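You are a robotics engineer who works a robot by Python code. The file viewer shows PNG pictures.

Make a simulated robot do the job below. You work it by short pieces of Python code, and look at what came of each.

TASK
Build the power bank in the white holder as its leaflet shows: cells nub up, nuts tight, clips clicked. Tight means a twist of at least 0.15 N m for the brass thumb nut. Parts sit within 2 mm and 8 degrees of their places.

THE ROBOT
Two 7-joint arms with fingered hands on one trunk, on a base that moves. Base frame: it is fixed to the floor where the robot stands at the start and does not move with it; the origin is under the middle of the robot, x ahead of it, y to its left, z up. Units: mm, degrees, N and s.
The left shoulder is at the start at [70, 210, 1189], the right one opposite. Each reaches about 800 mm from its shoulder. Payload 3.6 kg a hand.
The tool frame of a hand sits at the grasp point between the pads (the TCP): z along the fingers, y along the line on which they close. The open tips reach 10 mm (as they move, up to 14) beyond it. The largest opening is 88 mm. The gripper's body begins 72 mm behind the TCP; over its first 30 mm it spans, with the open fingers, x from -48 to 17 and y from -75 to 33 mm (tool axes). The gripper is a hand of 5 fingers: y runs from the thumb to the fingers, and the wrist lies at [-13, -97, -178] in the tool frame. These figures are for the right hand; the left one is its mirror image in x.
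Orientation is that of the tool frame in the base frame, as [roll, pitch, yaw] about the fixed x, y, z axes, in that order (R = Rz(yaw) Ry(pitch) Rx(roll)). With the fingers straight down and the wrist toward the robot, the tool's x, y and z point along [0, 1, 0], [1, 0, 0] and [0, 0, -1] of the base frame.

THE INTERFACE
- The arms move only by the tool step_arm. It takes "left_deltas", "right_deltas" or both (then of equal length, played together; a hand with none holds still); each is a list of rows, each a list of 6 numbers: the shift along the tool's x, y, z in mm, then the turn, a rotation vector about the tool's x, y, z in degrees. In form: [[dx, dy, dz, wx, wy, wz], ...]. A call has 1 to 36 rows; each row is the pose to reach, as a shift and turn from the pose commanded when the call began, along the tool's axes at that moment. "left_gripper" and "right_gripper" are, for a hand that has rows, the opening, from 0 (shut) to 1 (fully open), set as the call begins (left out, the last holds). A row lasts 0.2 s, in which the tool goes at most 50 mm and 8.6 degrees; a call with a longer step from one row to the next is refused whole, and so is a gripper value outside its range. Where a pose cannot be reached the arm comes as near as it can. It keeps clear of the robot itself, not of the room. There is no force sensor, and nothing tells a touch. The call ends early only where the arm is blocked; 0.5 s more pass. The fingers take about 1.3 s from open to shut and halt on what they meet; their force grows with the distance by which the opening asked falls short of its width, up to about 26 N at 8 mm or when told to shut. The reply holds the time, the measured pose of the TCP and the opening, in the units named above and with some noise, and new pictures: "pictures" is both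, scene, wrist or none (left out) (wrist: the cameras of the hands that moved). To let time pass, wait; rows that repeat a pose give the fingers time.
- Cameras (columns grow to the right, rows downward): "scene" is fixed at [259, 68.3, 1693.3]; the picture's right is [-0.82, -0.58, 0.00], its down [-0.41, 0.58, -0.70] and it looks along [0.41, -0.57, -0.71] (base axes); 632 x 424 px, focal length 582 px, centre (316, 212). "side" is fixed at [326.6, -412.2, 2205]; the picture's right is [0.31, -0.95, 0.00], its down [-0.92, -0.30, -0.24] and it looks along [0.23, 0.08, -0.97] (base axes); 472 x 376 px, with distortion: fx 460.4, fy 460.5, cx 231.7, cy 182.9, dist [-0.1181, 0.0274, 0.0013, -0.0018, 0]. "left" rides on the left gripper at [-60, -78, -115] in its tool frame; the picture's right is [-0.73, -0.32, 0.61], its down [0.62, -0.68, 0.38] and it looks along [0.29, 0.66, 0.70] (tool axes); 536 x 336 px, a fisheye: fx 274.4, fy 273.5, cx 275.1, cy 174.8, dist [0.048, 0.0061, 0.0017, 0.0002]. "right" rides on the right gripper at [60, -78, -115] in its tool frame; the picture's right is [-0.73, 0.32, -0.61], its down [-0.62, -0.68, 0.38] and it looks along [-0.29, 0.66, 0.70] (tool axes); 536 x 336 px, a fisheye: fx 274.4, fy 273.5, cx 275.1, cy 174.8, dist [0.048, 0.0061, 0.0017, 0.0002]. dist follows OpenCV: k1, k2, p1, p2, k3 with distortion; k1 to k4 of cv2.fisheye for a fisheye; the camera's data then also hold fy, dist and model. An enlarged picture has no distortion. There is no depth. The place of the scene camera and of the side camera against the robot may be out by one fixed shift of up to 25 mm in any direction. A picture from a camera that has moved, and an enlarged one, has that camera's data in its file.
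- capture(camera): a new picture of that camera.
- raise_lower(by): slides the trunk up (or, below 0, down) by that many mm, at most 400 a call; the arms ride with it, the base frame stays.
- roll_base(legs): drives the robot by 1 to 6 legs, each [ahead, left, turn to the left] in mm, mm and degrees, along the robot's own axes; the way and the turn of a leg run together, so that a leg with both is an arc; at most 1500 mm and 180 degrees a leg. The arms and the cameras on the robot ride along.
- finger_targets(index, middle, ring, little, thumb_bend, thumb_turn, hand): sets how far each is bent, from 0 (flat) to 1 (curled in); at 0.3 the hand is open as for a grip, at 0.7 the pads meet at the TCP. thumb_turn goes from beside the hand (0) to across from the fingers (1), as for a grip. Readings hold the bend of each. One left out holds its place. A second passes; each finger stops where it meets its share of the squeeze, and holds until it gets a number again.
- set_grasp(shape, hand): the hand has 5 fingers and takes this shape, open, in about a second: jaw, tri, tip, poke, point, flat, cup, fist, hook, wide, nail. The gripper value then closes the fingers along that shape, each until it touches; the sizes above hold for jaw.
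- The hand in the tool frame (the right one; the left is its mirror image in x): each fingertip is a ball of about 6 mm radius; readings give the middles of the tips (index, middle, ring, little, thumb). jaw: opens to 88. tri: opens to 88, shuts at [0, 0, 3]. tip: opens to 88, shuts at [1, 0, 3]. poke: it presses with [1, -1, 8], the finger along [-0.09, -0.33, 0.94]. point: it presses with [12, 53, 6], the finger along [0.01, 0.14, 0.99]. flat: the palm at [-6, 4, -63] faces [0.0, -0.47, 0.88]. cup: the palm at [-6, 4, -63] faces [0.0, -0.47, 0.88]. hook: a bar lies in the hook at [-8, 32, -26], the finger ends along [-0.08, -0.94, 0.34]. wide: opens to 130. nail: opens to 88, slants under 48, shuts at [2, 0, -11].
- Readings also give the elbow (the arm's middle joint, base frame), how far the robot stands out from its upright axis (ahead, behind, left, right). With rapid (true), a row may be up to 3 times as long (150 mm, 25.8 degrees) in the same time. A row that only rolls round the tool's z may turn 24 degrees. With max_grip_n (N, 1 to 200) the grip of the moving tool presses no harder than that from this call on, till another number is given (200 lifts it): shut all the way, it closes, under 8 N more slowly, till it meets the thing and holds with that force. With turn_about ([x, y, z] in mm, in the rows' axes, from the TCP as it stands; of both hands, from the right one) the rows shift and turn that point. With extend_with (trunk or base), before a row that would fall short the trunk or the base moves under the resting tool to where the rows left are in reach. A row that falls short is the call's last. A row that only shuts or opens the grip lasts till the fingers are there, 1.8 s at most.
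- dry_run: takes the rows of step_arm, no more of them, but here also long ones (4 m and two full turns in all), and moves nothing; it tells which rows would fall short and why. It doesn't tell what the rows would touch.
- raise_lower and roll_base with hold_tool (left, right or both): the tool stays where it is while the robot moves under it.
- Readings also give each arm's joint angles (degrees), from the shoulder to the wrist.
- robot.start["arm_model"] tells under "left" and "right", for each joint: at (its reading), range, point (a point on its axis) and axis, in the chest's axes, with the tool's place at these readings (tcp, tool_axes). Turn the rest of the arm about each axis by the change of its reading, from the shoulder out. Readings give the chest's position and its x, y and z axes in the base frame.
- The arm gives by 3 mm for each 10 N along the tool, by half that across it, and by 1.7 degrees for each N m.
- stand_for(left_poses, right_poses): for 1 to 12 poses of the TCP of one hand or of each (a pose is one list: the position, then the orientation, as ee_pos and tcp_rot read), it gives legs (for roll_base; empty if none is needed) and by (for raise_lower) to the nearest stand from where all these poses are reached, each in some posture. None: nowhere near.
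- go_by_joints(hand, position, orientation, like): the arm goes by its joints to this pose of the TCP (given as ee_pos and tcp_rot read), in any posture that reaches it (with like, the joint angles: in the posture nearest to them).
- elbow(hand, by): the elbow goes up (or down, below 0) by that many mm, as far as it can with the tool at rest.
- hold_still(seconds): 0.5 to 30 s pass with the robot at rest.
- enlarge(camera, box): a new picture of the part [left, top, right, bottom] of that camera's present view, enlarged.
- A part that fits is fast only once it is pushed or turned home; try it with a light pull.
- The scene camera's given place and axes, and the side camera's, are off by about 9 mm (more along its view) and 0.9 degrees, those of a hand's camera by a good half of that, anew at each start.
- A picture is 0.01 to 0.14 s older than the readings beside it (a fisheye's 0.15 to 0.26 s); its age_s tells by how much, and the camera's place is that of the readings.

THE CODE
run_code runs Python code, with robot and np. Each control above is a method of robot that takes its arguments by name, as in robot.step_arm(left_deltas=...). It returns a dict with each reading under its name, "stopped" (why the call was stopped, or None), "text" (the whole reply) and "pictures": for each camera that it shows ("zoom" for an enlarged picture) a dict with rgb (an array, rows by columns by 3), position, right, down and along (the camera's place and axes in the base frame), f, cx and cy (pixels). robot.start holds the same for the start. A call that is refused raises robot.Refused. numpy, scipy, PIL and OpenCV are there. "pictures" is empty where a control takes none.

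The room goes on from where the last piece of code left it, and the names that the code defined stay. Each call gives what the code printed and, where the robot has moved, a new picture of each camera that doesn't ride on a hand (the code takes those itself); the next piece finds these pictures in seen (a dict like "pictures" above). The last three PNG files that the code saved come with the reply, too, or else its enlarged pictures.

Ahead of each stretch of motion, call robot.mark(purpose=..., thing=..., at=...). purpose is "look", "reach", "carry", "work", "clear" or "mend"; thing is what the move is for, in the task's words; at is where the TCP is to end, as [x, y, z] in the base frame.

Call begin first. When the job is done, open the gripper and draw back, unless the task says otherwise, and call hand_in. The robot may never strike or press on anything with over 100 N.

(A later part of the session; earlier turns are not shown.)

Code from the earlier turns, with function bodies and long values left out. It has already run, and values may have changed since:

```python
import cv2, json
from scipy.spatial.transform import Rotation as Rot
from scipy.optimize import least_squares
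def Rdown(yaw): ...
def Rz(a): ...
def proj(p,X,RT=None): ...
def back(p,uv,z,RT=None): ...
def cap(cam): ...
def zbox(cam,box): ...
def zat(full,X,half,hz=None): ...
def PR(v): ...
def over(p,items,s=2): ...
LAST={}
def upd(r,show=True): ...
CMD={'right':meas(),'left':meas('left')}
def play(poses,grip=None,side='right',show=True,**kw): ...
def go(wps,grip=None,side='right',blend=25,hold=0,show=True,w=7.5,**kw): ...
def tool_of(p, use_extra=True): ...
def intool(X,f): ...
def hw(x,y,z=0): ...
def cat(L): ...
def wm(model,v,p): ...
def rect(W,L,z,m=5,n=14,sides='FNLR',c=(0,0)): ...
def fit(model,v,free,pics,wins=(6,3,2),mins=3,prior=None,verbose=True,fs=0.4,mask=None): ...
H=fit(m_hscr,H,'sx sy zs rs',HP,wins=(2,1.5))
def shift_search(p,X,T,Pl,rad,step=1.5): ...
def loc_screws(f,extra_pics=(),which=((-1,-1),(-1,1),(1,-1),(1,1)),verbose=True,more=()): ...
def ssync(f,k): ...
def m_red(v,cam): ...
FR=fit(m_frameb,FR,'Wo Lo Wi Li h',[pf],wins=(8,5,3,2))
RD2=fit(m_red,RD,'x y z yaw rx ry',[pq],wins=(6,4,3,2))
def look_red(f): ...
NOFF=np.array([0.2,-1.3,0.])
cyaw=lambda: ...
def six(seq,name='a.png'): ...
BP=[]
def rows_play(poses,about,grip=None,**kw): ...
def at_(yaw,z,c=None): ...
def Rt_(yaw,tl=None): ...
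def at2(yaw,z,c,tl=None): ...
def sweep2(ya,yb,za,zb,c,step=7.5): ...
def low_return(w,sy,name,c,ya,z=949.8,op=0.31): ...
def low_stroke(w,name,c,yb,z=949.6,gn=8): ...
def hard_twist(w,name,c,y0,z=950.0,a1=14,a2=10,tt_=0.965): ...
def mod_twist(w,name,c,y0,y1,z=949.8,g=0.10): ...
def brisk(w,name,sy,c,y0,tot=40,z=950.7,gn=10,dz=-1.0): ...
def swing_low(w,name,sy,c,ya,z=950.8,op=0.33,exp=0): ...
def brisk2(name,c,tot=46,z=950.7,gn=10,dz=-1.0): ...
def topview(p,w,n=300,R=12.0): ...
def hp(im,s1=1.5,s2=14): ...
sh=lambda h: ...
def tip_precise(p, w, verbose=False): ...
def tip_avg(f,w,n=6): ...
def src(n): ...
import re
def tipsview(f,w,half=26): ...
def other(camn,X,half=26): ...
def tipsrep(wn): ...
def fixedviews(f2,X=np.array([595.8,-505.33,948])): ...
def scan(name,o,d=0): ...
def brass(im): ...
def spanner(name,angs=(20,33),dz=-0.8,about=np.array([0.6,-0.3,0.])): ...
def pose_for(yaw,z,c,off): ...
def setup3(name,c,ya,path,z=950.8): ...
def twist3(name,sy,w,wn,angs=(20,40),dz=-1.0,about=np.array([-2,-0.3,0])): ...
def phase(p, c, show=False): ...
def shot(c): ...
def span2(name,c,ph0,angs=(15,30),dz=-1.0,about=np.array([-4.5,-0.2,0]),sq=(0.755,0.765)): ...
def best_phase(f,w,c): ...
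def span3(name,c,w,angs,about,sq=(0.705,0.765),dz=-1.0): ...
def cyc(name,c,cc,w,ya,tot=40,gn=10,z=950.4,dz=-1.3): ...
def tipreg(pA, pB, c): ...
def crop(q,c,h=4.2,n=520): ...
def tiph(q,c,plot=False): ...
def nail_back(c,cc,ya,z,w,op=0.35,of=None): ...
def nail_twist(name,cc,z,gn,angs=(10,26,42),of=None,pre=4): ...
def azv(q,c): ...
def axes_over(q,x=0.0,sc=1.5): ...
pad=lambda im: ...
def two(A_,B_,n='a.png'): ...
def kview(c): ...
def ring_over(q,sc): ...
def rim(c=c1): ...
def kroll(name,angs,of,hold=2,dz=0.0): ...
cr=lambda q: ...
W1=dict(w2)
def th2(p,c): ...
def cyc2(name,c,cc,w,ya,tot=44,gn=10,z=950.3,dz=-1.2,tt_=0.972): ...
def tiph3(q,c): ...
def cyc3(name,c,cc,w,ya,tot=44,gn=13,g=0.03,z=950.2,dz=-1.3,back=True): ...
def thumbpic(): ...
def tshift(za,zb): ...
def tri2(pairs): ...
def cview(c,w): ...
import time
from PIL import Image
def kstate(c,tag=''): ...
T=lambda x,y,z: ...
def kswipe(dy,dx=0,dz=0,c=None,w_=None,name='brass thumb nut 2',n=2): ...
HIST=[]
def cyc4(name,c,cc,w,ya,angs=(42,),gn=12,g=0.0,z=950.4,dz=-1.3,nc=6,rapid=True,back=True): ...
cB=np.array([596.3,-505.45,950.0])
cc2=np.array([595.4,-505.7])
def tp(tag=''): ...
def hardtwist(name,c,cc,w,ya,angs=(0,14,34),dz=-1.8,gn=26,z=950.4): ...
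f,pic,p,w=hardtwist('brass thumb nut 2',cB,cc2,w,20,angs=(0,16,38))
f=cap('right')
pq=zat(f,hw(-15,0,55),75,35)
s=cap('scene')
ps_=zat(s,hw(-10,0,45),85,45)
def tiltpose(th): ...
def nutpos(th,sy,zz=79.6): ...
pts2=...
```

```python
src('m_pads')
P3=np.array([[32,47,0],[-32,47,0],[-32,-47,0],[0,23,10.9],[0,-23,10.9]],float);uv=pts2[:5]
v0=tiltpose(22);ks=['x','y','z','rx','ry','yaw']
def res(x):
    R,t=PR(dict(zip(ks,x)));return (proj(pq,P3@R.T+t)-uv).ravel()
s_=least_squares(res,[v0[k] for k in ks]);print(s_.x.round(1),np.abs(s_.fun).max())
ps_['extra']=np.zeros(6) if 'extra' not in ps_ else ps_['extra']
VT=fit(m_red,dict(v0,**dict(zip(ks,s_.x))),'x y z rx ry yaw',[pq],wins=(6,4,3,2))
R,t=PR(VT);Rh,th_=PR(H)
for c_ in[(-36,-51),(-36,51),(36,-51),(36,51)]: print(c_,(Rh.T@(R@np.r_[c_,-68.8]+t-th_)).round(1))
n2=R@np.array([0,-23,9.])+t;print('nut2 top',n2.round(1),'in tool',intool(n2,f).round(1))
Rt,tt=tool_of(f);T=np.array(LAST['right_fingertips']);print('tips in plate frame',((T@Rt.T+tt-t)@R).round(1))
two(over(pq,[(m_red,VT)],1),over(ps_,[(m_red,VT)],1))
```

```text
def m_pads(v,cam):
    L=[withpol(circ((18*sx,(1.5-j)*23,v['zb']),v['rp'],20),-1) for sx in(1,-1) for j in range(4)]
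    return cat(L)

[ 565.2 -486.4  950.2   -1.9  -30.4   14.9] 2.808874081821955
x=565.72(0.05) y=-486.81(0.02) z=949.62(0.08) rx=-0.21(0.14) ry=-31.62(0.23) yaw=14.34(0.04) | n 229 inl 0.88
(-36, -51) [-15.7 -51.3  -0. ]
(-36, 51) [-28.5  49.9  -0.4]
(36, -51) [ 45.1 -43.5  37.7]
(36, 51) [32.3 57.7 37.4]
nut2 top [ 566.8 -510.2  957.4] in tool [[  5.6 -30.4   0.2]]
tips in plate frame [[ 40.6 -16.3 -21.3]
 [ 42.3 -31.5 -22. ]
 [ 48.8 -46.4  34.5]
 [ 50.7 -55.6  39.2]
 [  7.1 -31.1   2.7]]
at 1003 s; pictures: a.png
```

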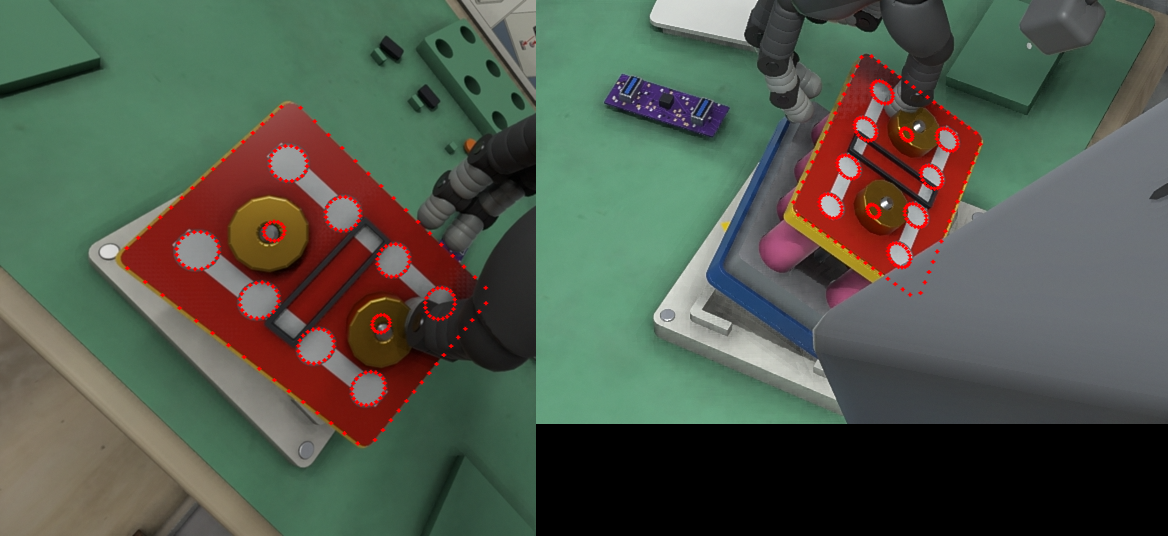

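```python
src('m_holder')
CMD['right']=at2(20,951.4,cc2)
def stackpose(f,v,show=True):
    R,t=PR(v);pq=zat(f,t-R@[0,0,8],70,25);pq['extra']=f['extra']
    return pq
def refit(f,v0,ths):
    pq=zat(f,np.array([v0['x'],v0['y'],v0['z']-8]),72,25);pq['extra']=f['extra'];out=[]
    import io,contextlib
    for v in ths:
        b=io.StringIO()
        with contextlib.redirect_stdout(b):
            try:
                D=shift_search(pq,*wm(m_red,v,pq),25,2);c=np.array([v['x'],v['y'],v['z']]);cc=back(pq,proj(pq,c)+D,c[2])[0]
                u=fit(m_red,dict(v,x=cc[0],y=cc[1]),'x y z rx ry yaw',[pq],wins=(10,6,4,3,2))
                out.append((float(re.findall(r'inl (\S+)',b.getvalue())[-1]),u))
            except Exception as e: pass
    inl,u=max(out,key=lambda o:o[0]);R,t=PR(u);Rh,th_=PR(H)
    print('inl',inl,{k:round(u[k],1) for k in['x','y','z','rx','ry','yaw']});print('bottom corners',[(Rh.T@(R@np.r_[c_,-68.8]+t-th_)).round(1).tolist() for c_ in[(-36,-51),(-36,51),(36,-51),(36,51)]])
    Rt,tt=tool_of(f);T=np.array(LAST['right_fingertips']);print('thumb in plate',((T[4]@Rt.T+tt-t)@R).round(1),'arm err',(tt-CMD['right'][1]).round(1));return pq,u
def rolled(v,dth):
    R,t=PR(v);piv=R@np.array([-36,0,-68.8])+t;Q=Rot.from_rotvec(R[:,1]*np.radians(dth)).as_matrix();R2=Q@R;t2=Q@(t-piv)+piv;e=Rot.from_matrix(R2).as_euler('xyz',degrees=True)
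    return dict(v,x=t2[0],y=t2[1],z=t2[2],rx=e[0],ry=e[1],yaw=e[2])
def thumbpath(v,dth,P=np.array([7.1,-31.1,2.7])):
    R,t=PR(v);R2,t2=PR(rolled(v,dth));return (R2@P+t2)-(R@P+t)
R0,t0=CMD['right'];ps=[(R0,t0+thumbpath(VT,a)+[0,0,min(a*1.0,2.5)]) for a in np.arange(1.25,10.1,1.25)]
robot.mark(purpose='mend',thing='power bank stack',at=list(map(float,ps[-1][1])))
play(ps+[ps[-1]]*2,show=False);f=cap('right');loc_screws(f,verbose=False);pq,V1=refit(f,rolled(VT,10),[rolled(VT,a) for a in(6,10,14)])
s=cap('scene');two(over(pq,[(m_red,V1)],1),zat(s,hw(-10,0,45),85,45)['rgb'])
```

```text
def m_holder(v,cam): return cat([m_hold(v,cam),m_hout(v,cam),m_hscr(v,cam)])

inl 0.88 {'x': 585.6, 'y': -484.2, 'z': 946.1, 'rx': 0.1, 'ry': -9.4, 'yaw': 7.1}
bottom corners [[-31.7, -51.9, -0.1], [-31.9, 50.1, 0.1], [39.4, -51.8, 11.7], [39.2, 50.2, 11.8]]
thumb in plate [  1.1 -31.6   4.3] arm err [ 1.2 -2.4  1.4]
at 1007 s; pictures: scene, side, a.png
```

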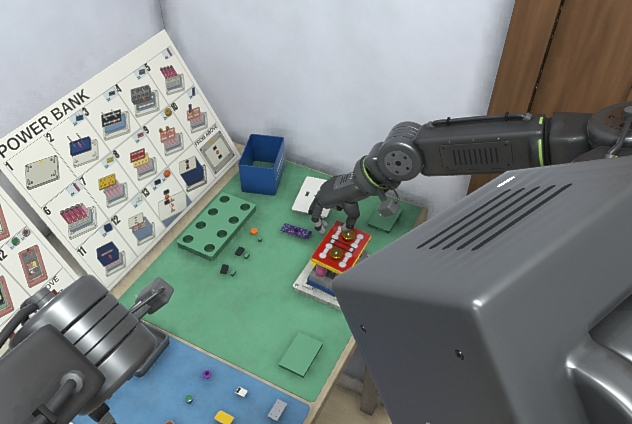

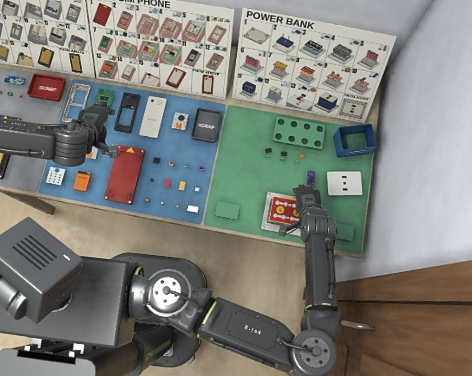

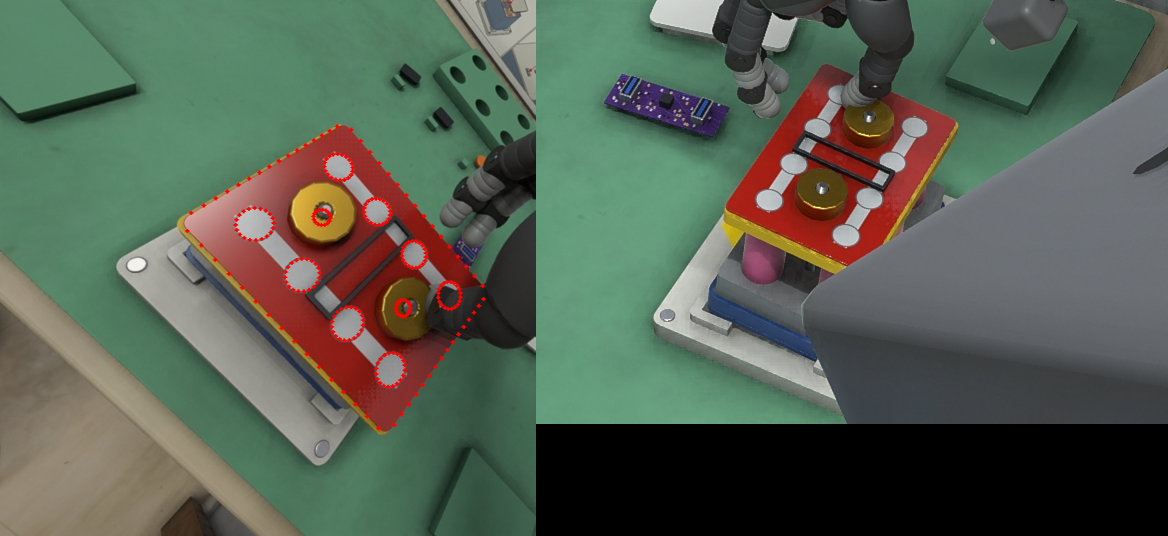

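```python
R0,t0=CMD['right'];ex=PR(H)[0][:,0];ey=PR(H)[0][:,1]
ps=[(R0,t0+ex*a+[0,0,-0.75*a]) for a in np.arange(1.2,7.3,1.2)]
robot.mark(purpose='mend',thing='power bank stack',at=list(map(float,ps[-1][1])))
play(ps+[ps[-1]]*2,show=False);f=cap('right');loc_screws(f,verbose=True);pq,V2=refit(f,rolled(V1,6),[rolled(V1,a) for a in(3,6,9)])
s=cap('scene');two(over(pq,[(m_red,V2)],1),zat(s,hw(0,40,5),50,10)['rgb']);tp()
```

```text
(-1, -1) r 3.04 q 0.90; (-1, 1) r 2.88 q 0.88; (1, -1) r 2.97 q 0.21; (1, 1) r 2.90 q 0.00; pts 2 max res 0.00 tool [ 619.92 -501.82  949.9 ] [-179.86    0.04  110.41] vs reading [ 0.42  0.18 -0.3 ]
inl 0.89 {'x': 589.5, 'y': -483.0, 'z': 943.1, 'rx': -0.2, 'ry': -3.2, 'yaw': 7.0}
bottom corners [[-35.5, -51.4, 0.2], [-35.4, 50.6, -0.1], [36.3, -51.5, 4.3], [36.4, 50.5, 4.0]]
thumb in plate [ 11.4 -29.8   4.2] arm err [ 2.  -0.8  2.5]
 1009.6 open 26.9 [7.1, 20.5, 4.2] [-8.2, 20.7, 3.9] [-3.3, -18.0, 1.9] [0.56, 0.56, 0.95, 0.96, 0.58, 1.0] dz 2.8
at 1010 s; pictures: scene, side, a.png
```

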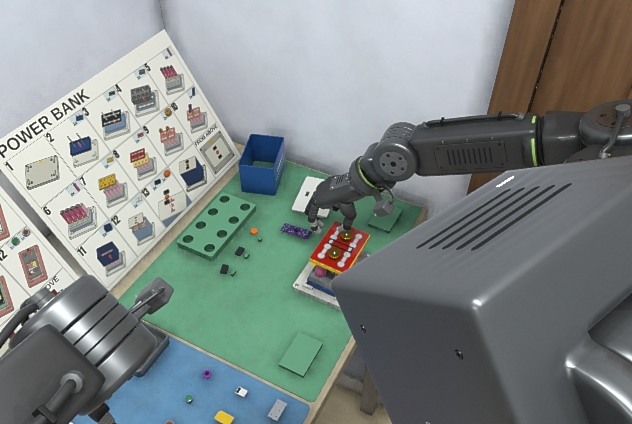

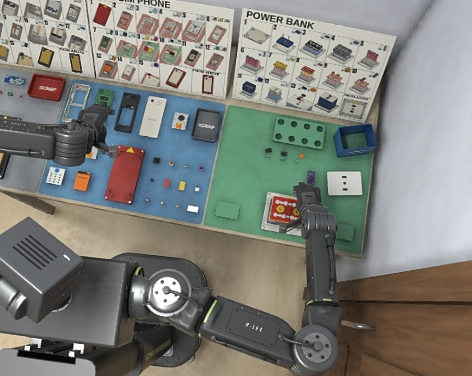

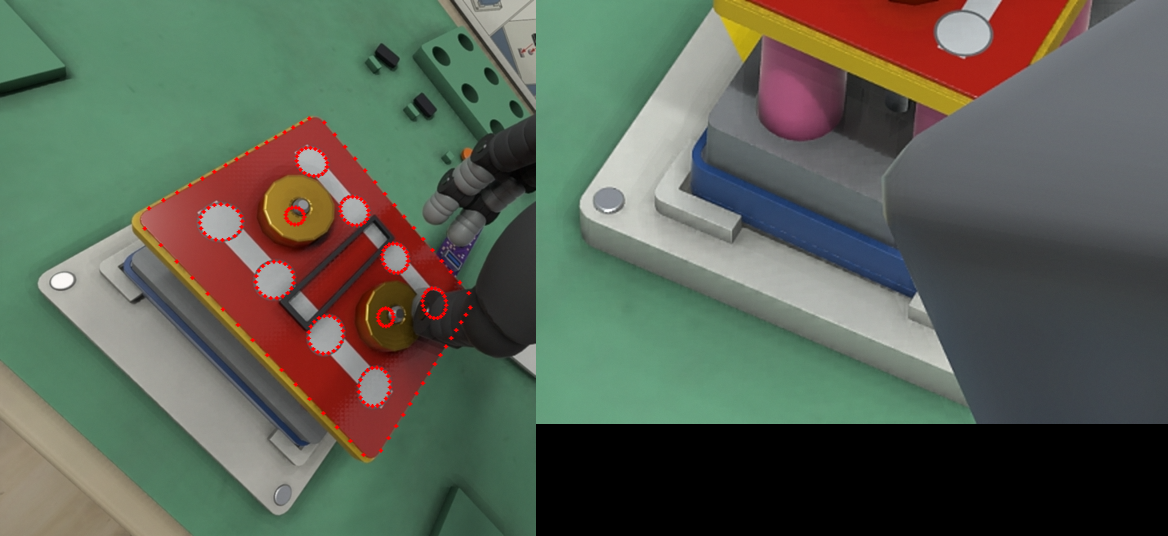

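```python
R0,t0=CMD['right']
ps=[(R0,t0+ex*a+[0,0,-0.3*a]) for a in np.arange(1.0,4.1,1.0)]
robot.mark(purpose='mend',thing='power bank stack',at=list(map(float,ps[-1][1])))
play(ps+[ps[-1]]*2,show=False);f=cap('right');loc_screws(f,verbose=False);pq,V3=refit(f,rolled(V2,3),[rolled(V2,a) for a in(0,3)])
s=cap('scene');two(over(pq,[(m_red,V3)],1),zat(s,hw(0,40,5),50,10)['rgb']);tp()
```

```text
inl 0.93 {'x': 593.0, 'y': -482.8, 'z': 941.3, 'rx': -0.0, 'ry': -0.2, 'yaw': 6.9}
bottom corners [[-35.9, -51.4, 0.1], [-35.6, 50.6, 0.0], [36.1, -51.6, 0.3], [36.4, 50.4, 0.2]]
thumb in plate [ 13.1 -30.3   7.3] arm err [ 2.8 -0.9  3.9]
 1011.5 open 26.8 [7.1, 20.5, 4.2] [-8.2, 20.7, 3.9] [-4.0, -17.6, 1.5] [0.56, 0.56, 0.95, 0.96, 0.58, 1.0] dz 3.8
at 1012 s; pictures: scene, side, a.png
```

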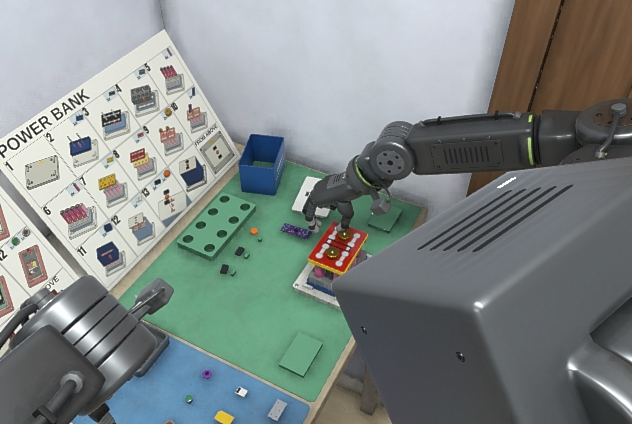

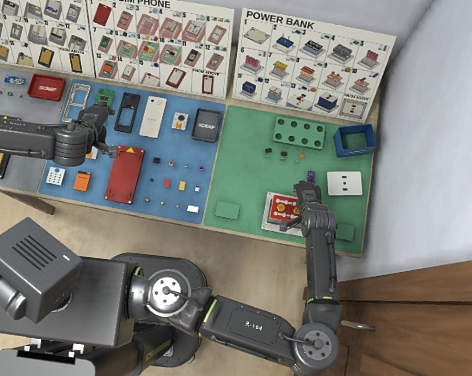

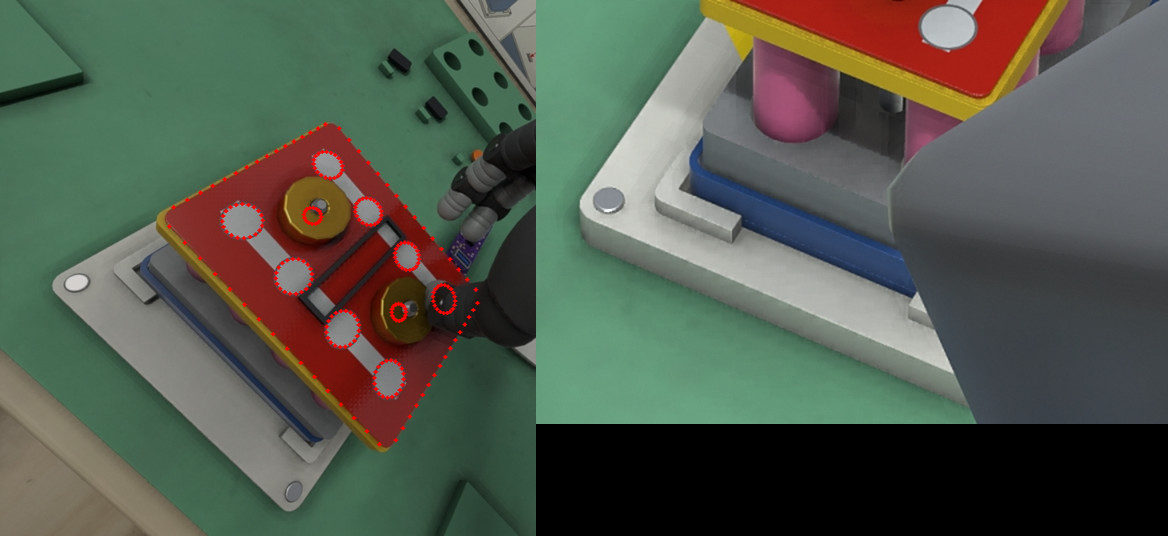

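```python
R0,t0=CMD['right'];Rn,tn=at2(22,968,cc2)
robot.mark(purpose='mend',thing='power bank stack',at=list(map(float,tn)))
go([(t0+[0,0,8],R0,3),(t0+[0,0,21],R0,7),(tn,Rn,10)],blend=3,hold=2,show=False)
f=cap('right');loc_screws(f);pq,r=look_red(f)
p,w_=best_phase(f,w,cB);print('phase %.1f'%(w_['yaw']%(360/14)),'height',th2(p,cB))
cA=np.array([590.4,-459.7,950.2]);p1,W1_=best_phase(f,W1,cA);print('phase1 %.1f was %.1f'%(W1_['yaw']%(360/14),W1['yaw']%(360/14)),'height',th2(p1,cA));six([p,p1,pq]);tp()
```

```text
(-1, -1) r 3.05 q 0.96; (-1, 1) r 2.89 q 0.77; (1, -1) r 3.06 q 0.17; (1, 1) r 2.90 q 0.00; pts 2 max res 0.00 tool [ 597.05 -505.22  966.65] [179.97   0.02 111.95] vs reading [ 0.75 -0.02 -1.05]
x=593.70(0.04) y=-482.91(0.02) z=941.57(0.07) yaw=6.75(0.03) | n 219 inl 0.80
gain 7.1 inl 0.87 xyz [ 595.78 -505.24  950.41] all [(0.87, 7.1), (0.87, 7.1), (0.84, 7.1), (0.87, 7.1)]
phase 22.3 height 2.019
gain -1.9 inl 0.86 xyz [ 590.34 -459.49  950.28] all [(0.84, -1.9), (0.8, -1.7), (0.86, -1.9), (0.83, -1.7)]
phase1 25.6 was 23.7 height 2.382
 1014.1 open 27.4 [7.1, 20.5, 4.2] [-8.2, 20.7, 3.9] [0.4, -20.8, 3.5] [0.56, 0.56, 0.95, 0.96, 0.58, 1.0] dz -0.3
at 1014 s; pictures: scene, side, a.png
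```

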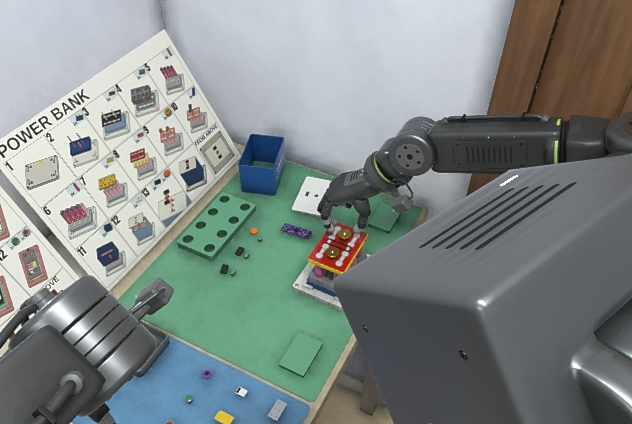

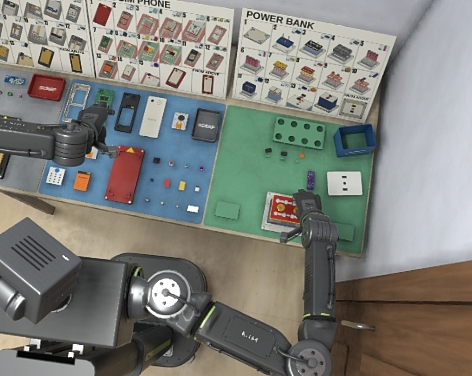

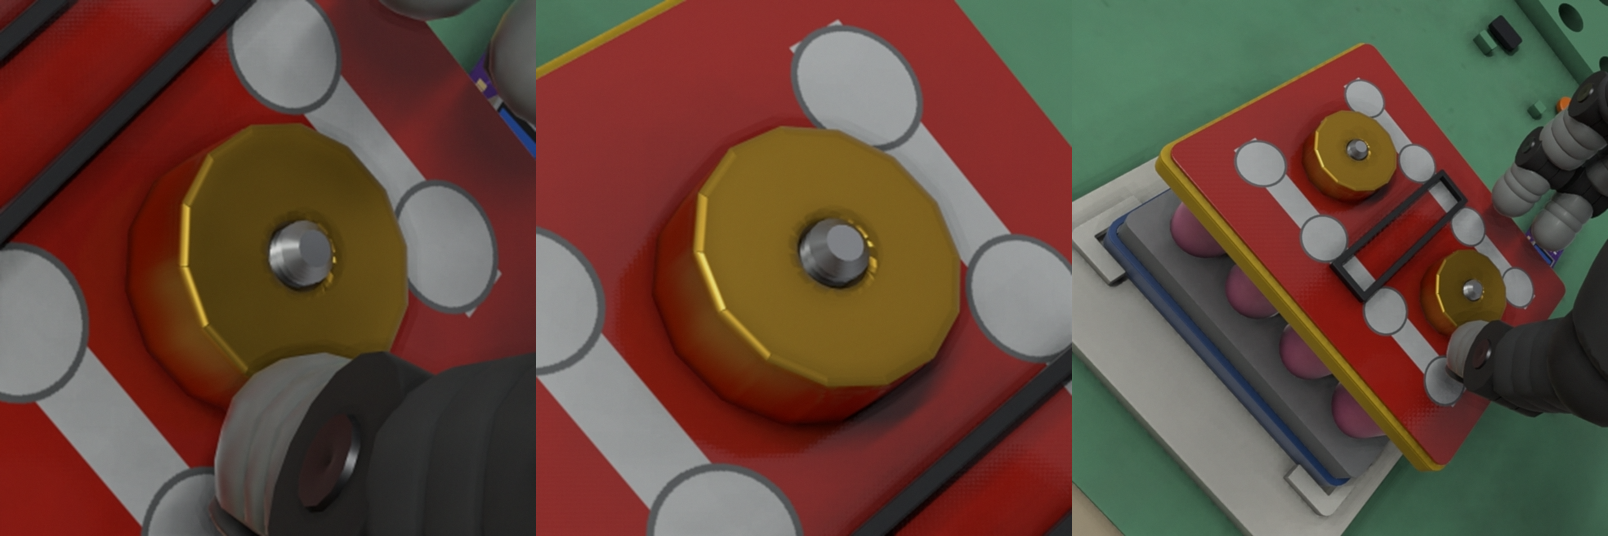

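```python
w=dict(w_);W1=dict(W1_);ssync(f,0.4)
cc1=np.array([589.85,-460.1]);R,t=at2(36,951.6,cc1)
robot.mark(purpose='reach',thing='brass thumb nut 1',at=list(map(float,t)))
go([(t+[0,0,17],R,14),(t+[0,0,6],R,5),(t,R,4)],grip=0.33,blend=3,hold=2,show=False)
f=cap('right');loc_screws(f,verbose=False);p,W1=best_phase(f,W1,cA);print('h',th2(p,cA),'phase %.1f'%(W1['yaw']%(360/14)),'err',(tool_of(f)[1]-CMD['right'][1]).round(2),LAST['right_opening'],LAST['right_joint angles'])
ssync(f,0.6);six([p,zat(f,cA,32,8)])
```

```text
arm err [ 0.37  0.18 -1.35]
gain -0.3 inl 0.79 xyz [ 590.79 -459.35  949.79] all [(0.76, -0.3), (0.76, -0.3), (0.79, -0.3), (0.75, 1.7)]
h 2.214 phase 0.2 err [-0.22 -0.    0.33] 27.5 [82.5, 113.2, -103.1, 119.1, 99.9, -36.7, -28.0]
   arm err [-0.22 -0.    0.33]
at 1017 s; pictures: scene, side, a.png
```

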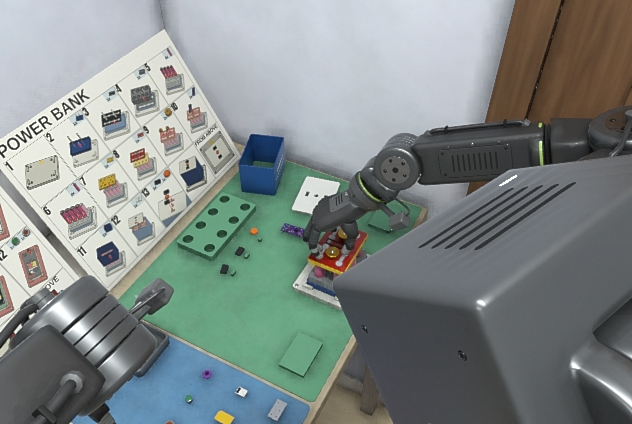

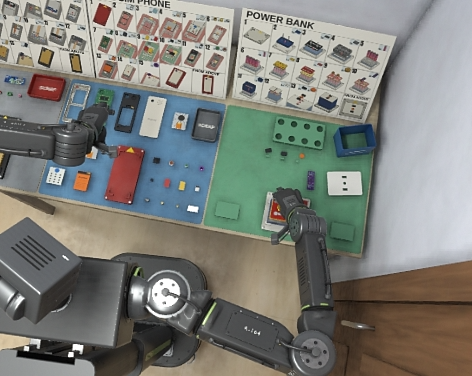

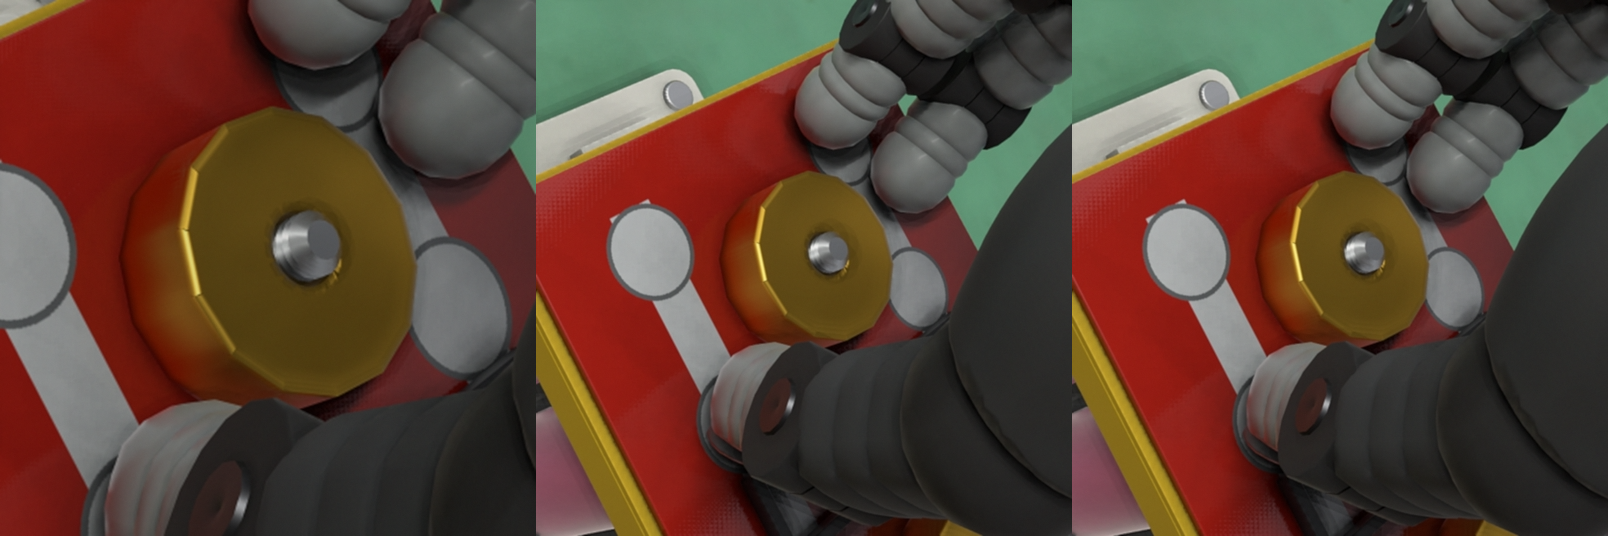

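```python
def cyc5(name,c,cc,w,ya,angs=(20,40),gn=10,g=0.0,z=950.4,dz=-1.3,nc=6):
    y0=cyaw();R0,t0=CMD['right'];d=at2(y0,z,cc)[1]-t0;robot.mark(purpose='work',thing=name,at=list(map(float,t0+d)))
    L=lambda h:list(map(float,R0.T@(d+[0,0,h])))
    hs=([0.8]*(nc-4)+[0.3,0,dz/2,dz])
    rows=[L(h)+[0,0,0.] for h in hs]+[L(dz)+[0,0,float(a)] for a in angs];tot=angs[-1]
    r=robot.step_arm(right_deltas=rows,right_gripper=float(g),max_grip_n=gn,turn_about=list(map(float,NOFF)),pictures='wrist');upd(r,False)
    R=R0@Rz(tot);CMD['right']=(R,t0+R0@NOFF+d+[0,0,dz]-R@NOFF);T=LAST['right_fingertips'];tp('tw');pic=dict(rgb=r['pictures']['right']['rgb'][130:330,170:370])
    if T[4][1]>-3 or T[0][1]<-1: print('SLIPPED OVER');return None,pic,pic,w
    R0,t0=CMD['right'];y=cyaw();ps=[(R0,t0+[0,0,h]) for h in(1,2,3,4)]+[at2(y+(ya-y)*a,z+3.2,cc) for a in(0.15,0.35,0.55,0.75,0.92)]+[at2(ya,z+1.6,cc)]+[at2(ya,z+1.0,cc)]*2
    rows_play(ps,NOFF,grip=0.33,rapid=True)
    time.sleep(0.25);f=cap('right');loc_screws(f,verbose=False);p,w2=best_phase(f,w,c);h=th2(p,c);e=tool_of(f)[1]-CMD['right'][1];print('height',h,'phase %.1f'%(w2['yaw']%(360/14)),'err',e.round(2),np.round(LAST['right_joint angles']),LAST['time'])
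    HIST.append((name[-1],angs,gn,nc,round(w['yaw']-w2['yaw'],1),h))
    if np.abs(e).max()>2.5 or abs(h-2.25)>0.25: print('ODD');return None,pic,p,w
    ssync(f,0.6);return f,pic,p,w2
cA=np.array([590.75,-459.4,949.9]);cc1=np.array([590.0,-459.95]);L=[]
for i in range(2):
    f,pic,p,W1=cyc5('brass thumb nut 1',cA,cc1,W1,36);L+=[pic]
    if f is None: break
six(L+[p])
```

```text
tw 1018.9 open 1.5 [7.4, 1.7, 3.0] [-8.5, 10.1, 4.1] [-7.9, -5.4, 0.9] [0.71, 0.66, 1.0, 1.0, 0.69, 1.0] dz 0.5
gain 1.3 inl 0.8 xyz [ 590.76 -459.52  949.86] all [(0.77, 1.1), (0.79, 1.6), (0.72, 1.2), (0.8, 1.3)]
height 2.216 phase 24.6 err [-1.05  0.63  0.13] [  80.  113. -102.  119.  101.  -35.  -29.] 1022.2
   arm err [-1.05  0.63  0.13]
tw 1024.9 open 9.2 [6.6, 7.0, 1.4] [-6.7, 11.3, 1.8] [-7.6, -10.0, 1.5] [0.7, 0.67, 1.0, 1.0, 0.66, 1.0] dz 1.7
gain -0.1 inl 0.8 xyz [ 590.27 -460.74  949.12] all [(0.8, -0.1), (0.75, 0.0), (0.77, 0.1), (0.77, 0.0)]
height 2.176 phase 24.7 err [ 0.04 -0.81  0.22] [  78.  113. -100.  119.  102.  -34.  -29.] 1027.5
   arm err [ 0.04 -0.81  0.22]
at 1029 s; pictures: scene, side, a.png
```

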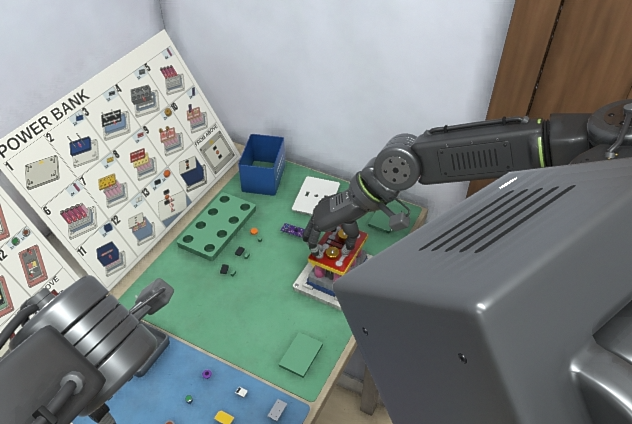

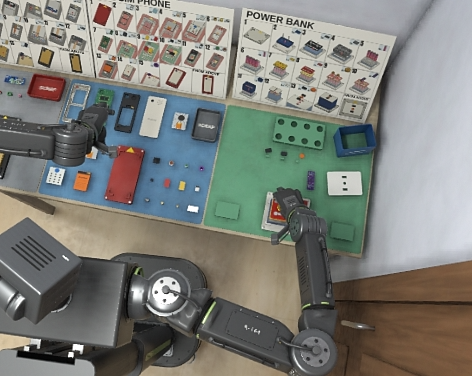

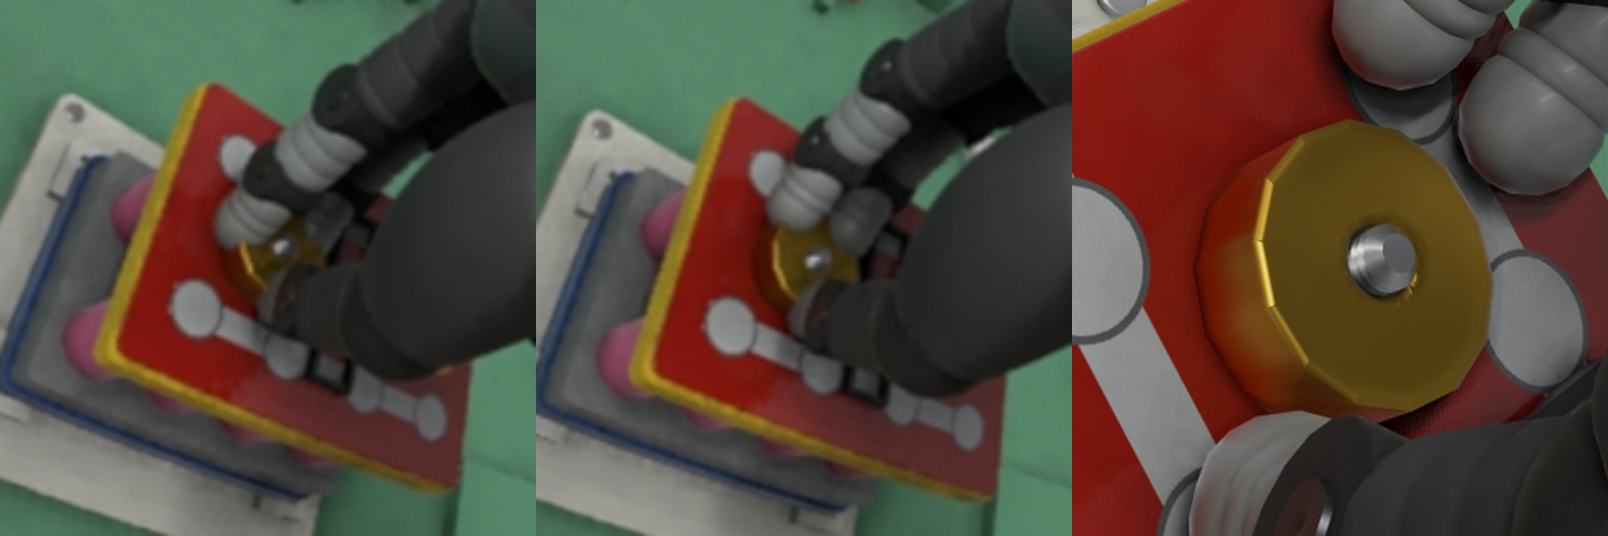

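```python
R0,t0=CMD['right'];Rn=Rdown(15);tn=np.array([690,-521,975.])
robot.mark(purpose='reach',thing='purple board',at=[717,-526,880])
go([(t0+[0,0,10],R0,6),(t0+[0,0,26],R0,14),(tn,Rn,30)],blend=8,hold=2,grip=0.36,show=True)
f=cap('right');loc_screws(f);ssync(f,0.3)
pb=zat(f,[717,-526,870],42,8);pb['extra']=f['extra'];s=cap('scene');psb=zat(s,[717,-526,870],42,8)
two(pb['rgb'],psb['rgb']);Image.fromarray(cv2.resize(f['rgb'],(1072,672))).save('b.png');print(len(BP));six(BP[:6],'c.png')
```

```text
t 1031.2 stop None pos [690.8, -523.0, 974.9] rot [179.9, 0.1, 104.9] open 32.1 q [75.3, 101.0, -90.5, 100.7, 92.9, -37.7, -4.8] elbow [318.8, -584.9, 1229.0] chest z 1222.4
   off cmd [ 0.8 -2.  -0.1] [-0.07 -0.12 -0.1 ]
(1, -1) r 3.05 q 1.00; (1, 1) r 2.88 q 0.81; pts 2 max res 0.00 tool [ 690.52 -521.02  973.62] [179.91  -0.02 104.76] vs reading [-0.28  1.98 -1.28]
   arm err [ 0.52 -0.02 -1.38]
3
at 1031 s; pictures: scene, side, a.png, b.png, c.png
```

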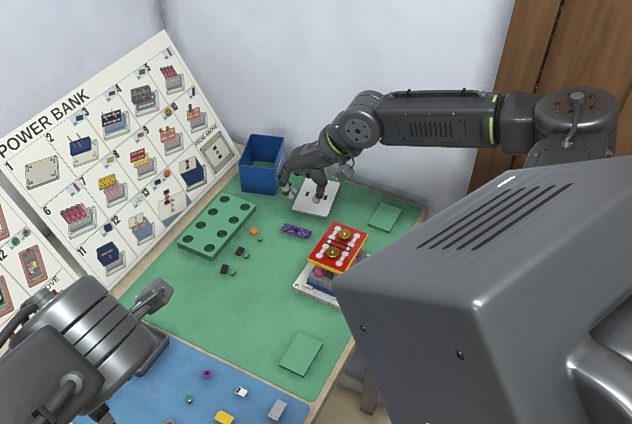

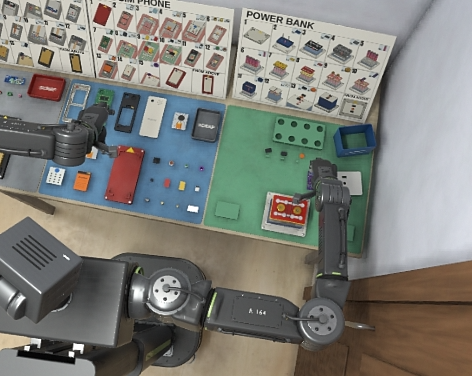

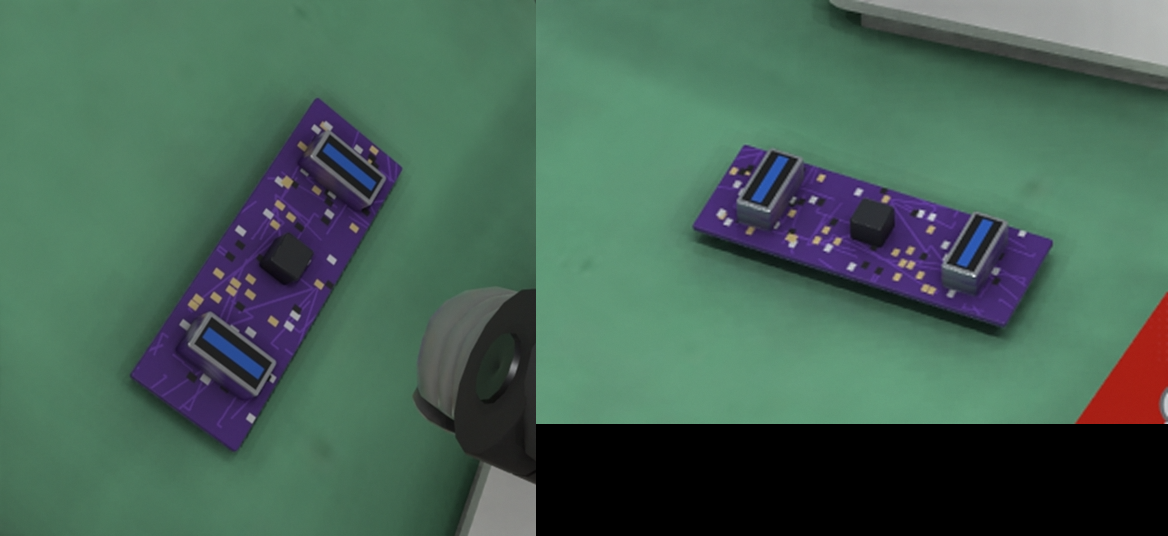

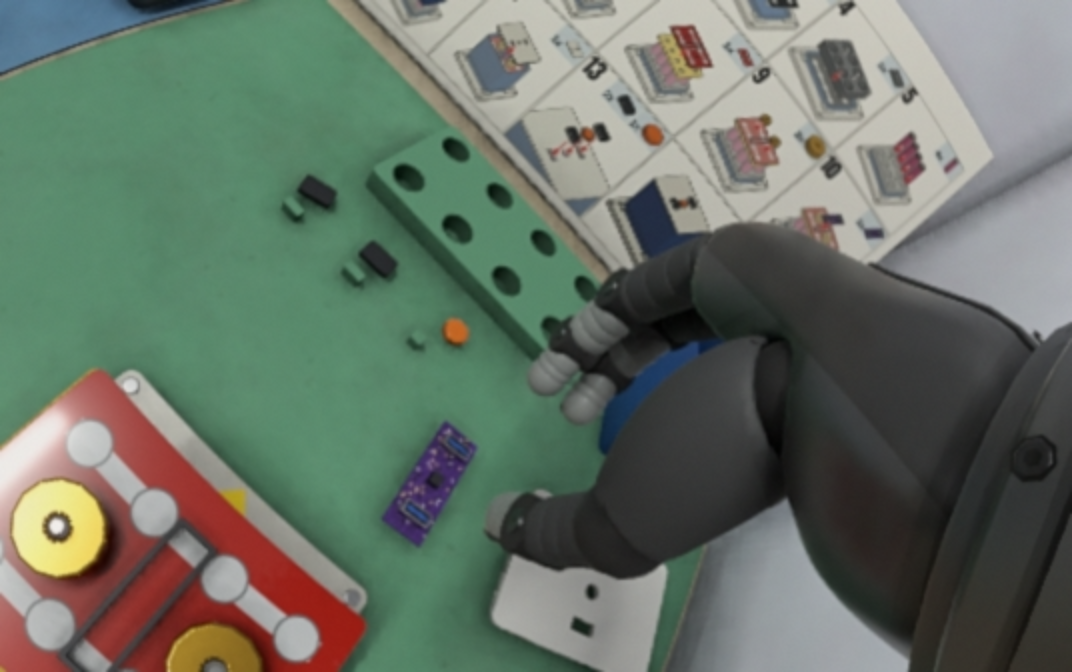

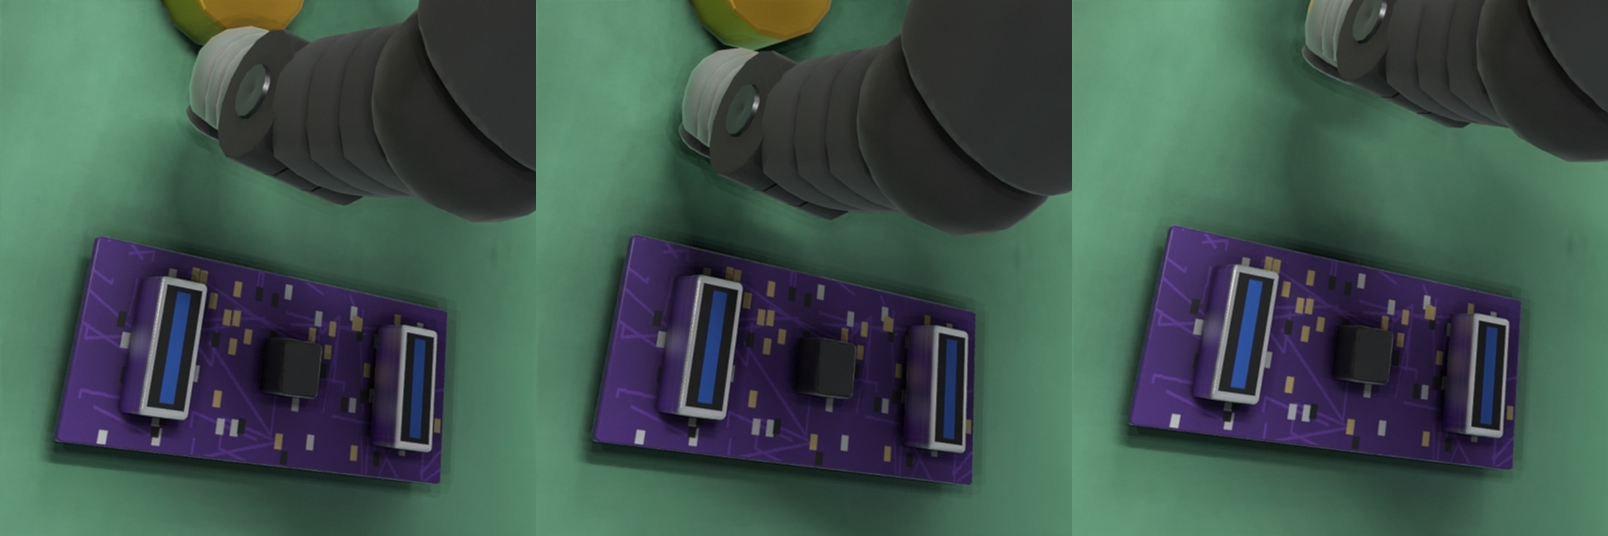

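```python
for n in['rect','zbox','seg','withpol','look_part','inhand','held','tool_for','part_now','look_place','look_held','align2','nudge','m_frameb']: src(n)
print(FR)
A=[(pb,(317,98)),(pb,(403,168)),(pb,(236,451)),(pb,(131,376))];B=[(BP[0],(447,312)),(BP[0],(440,483)),(BP[0],(56,440)),(BP[0],(98,237))]
for a,b in zip(A,B): X,e=tri2([a,b]);print(X.round(1),e)
for a,b in zip([(350,165),(231,354),(290,257)],[(412,388),(177,348),(296,367)]): X,e=tri2([(pb,a),(BP[0],b)]);print(X.round(1),e)
z1=zbox('scene',[150,100,240,200]);z2=zbox('scene',[90,200,190,290])
two(cv2.resize(z1['rgb'],None,fx=1.8,fy=1.8),cv2.resize(z2['rgb'],None,fx=1.8,fy=1.8))
```

```text
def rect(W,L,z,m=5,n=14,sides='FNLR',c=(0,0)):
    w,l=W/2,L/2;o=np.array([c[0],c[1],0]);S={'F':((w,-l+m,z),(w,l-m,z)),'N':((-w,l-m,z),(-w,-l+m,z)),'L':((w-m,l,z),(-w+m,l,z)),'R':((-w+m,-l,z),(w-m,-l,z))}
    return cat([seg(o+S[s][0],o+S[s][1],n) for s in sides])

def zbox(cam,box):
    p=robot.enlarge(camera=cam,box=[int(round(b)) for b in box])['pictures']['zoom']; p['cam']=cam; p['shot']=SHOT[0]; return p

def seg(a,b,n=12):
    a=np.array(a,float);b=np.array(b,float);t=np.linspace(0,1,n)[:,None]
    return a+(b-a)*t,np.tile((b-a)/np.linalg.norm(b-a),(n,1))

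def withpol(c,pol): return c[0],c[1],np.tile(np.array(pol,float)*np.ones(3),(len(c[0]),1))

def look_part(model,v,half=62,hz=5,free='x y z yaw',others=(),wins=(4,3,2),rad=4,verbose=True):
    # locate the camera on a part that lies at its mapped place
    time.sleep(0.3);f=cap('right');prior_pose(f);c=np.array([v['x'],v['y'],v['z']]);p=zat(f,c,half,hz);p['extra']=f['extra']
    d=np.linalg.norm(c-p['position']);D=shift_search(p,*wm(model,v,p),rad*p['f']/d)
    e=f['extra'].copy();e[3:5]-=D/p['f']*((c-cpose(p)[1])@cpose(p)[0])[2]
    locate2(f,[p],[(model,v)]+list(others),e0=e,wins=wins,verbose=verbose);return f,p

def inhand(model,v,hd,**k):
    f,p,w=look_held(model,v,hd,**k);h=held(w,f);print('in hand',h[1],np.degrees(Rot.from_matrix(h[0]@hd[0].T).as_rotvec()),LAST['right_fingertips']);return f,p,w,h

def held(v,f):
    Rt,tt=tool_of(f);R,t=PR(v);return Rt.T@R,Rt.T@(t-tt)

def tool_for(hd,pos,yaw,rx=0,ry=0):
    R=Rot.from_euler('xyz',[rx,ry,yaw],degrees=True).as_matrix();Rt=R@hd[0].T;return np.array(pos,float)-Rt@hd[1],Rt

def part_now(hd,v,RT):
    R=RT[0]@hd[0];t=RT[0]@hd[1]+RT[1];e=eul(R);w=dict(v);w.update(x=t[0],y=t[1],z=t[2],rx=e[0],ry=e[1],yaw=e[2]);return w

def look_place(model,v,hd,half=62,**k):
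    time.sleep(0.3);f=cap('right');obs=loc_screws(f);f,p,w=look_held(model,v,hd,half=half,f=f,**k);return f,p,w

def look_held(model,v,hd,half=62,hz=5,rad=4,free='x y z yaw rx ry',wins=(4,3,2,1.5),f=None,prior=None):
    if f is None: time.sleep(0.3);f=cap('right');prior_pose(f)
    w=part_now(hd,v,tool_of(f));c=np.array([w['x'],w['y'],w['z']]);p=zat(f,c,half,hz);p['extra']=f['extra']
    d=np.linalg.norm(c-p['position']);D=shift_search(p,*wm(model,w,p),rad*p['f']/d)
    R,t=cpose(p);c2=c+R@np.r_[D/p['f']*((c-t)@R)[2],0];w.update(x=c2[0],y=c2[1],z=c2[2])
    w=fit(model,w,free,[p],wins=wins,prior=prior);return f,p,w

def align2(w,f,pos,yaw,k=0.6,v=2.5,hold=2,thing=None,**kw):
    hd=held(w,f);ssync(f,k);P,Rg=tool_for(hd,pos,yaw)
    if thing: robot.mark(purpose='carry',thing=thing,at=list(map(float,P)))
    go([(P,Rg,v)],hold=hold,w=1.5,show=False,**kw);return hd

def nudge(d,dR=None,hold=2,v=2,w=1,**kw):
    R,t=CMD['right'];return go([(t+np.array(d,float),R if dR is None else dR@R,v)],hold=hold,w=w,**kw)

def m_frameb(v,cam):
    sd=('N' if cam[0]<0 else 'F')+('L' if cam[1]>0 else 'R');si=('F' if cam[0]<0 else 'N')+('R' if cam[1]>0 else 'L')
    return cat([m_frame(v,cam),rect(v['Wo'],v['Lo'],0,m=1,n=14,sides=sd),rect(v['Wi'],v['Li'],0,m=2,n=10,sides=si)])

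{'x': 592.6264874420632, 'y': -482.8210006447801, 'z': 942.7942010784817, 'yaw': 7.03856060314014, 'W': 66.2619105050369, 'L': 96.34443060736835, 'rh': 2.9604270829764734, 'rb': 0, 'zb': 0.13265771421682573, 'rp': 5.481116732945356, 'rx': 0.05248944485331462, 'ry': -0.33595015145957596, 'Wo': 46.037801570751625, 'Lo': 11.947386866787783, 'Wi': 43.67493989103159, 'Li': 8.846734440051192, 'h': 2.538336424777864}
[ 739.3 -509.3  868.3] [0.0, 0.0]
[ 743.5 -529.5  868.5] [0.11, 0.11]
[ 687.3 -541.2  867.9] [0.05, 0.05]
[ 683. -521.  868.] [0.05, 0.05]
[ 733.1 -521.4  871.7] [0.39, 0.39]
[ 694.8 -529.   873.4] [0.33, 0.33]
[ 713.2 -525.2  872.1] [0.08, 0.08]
at 1031 s; pictures: none, as the robot has not moved
```

```python
def m_brd(v,cam):
    L=[rect(v['W'],v['L'],0,m=1.0,n=20)]
    for sx in(-1,1):
        L.append(rect(v['sw'],v['sl'],v['sh'],m=0.8,n=8,c=(sx*v['sd'],0)))
        L.append(rect(v['tw'],v['tl'],v['sh'],m=0.5,n=8,c=(sx*v['sd'],0),sides='FN'))
    return cat(L)
BD=dict(x=713.3,y=-525.2,z=868.1,yaw=11.7,W=57.5,L=20.6,sd=19.5,sw=6,sl=14,sh=5,tw=1.8,tl=11)
BD=fit(m_brd,BD,'x y z yaw W L sd sw sl sh tw',[pb,BP[0],BP[2]],wins=(8,5,3,2))
Image.fromarray(np.hstack([over(pb,[(m_brd,BD)],1),over(BP[0],[(m_brd,BD)],1)])).save('b.png')
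two(cv2.resize(z1['rgb'],None,fx=1.8,fy=1.8),cv2.resize(z2['rgb'],None,fx=1.8,fy=1.8),'c.png')
```

```text
x=713.43(0.02) y=-525.12(0.01) z=867.92(0.04) yaw=11.69(0.02) W=57.78(0.02) L=21.04(0.02) sd=19.38(0.01) sw=5.70(0.02) sl=13.93(0.02) sh=5.51(0.02) tw=2.71(0.03) | n 476 inl 0.80
at 1031 s; pictures: b.png
```

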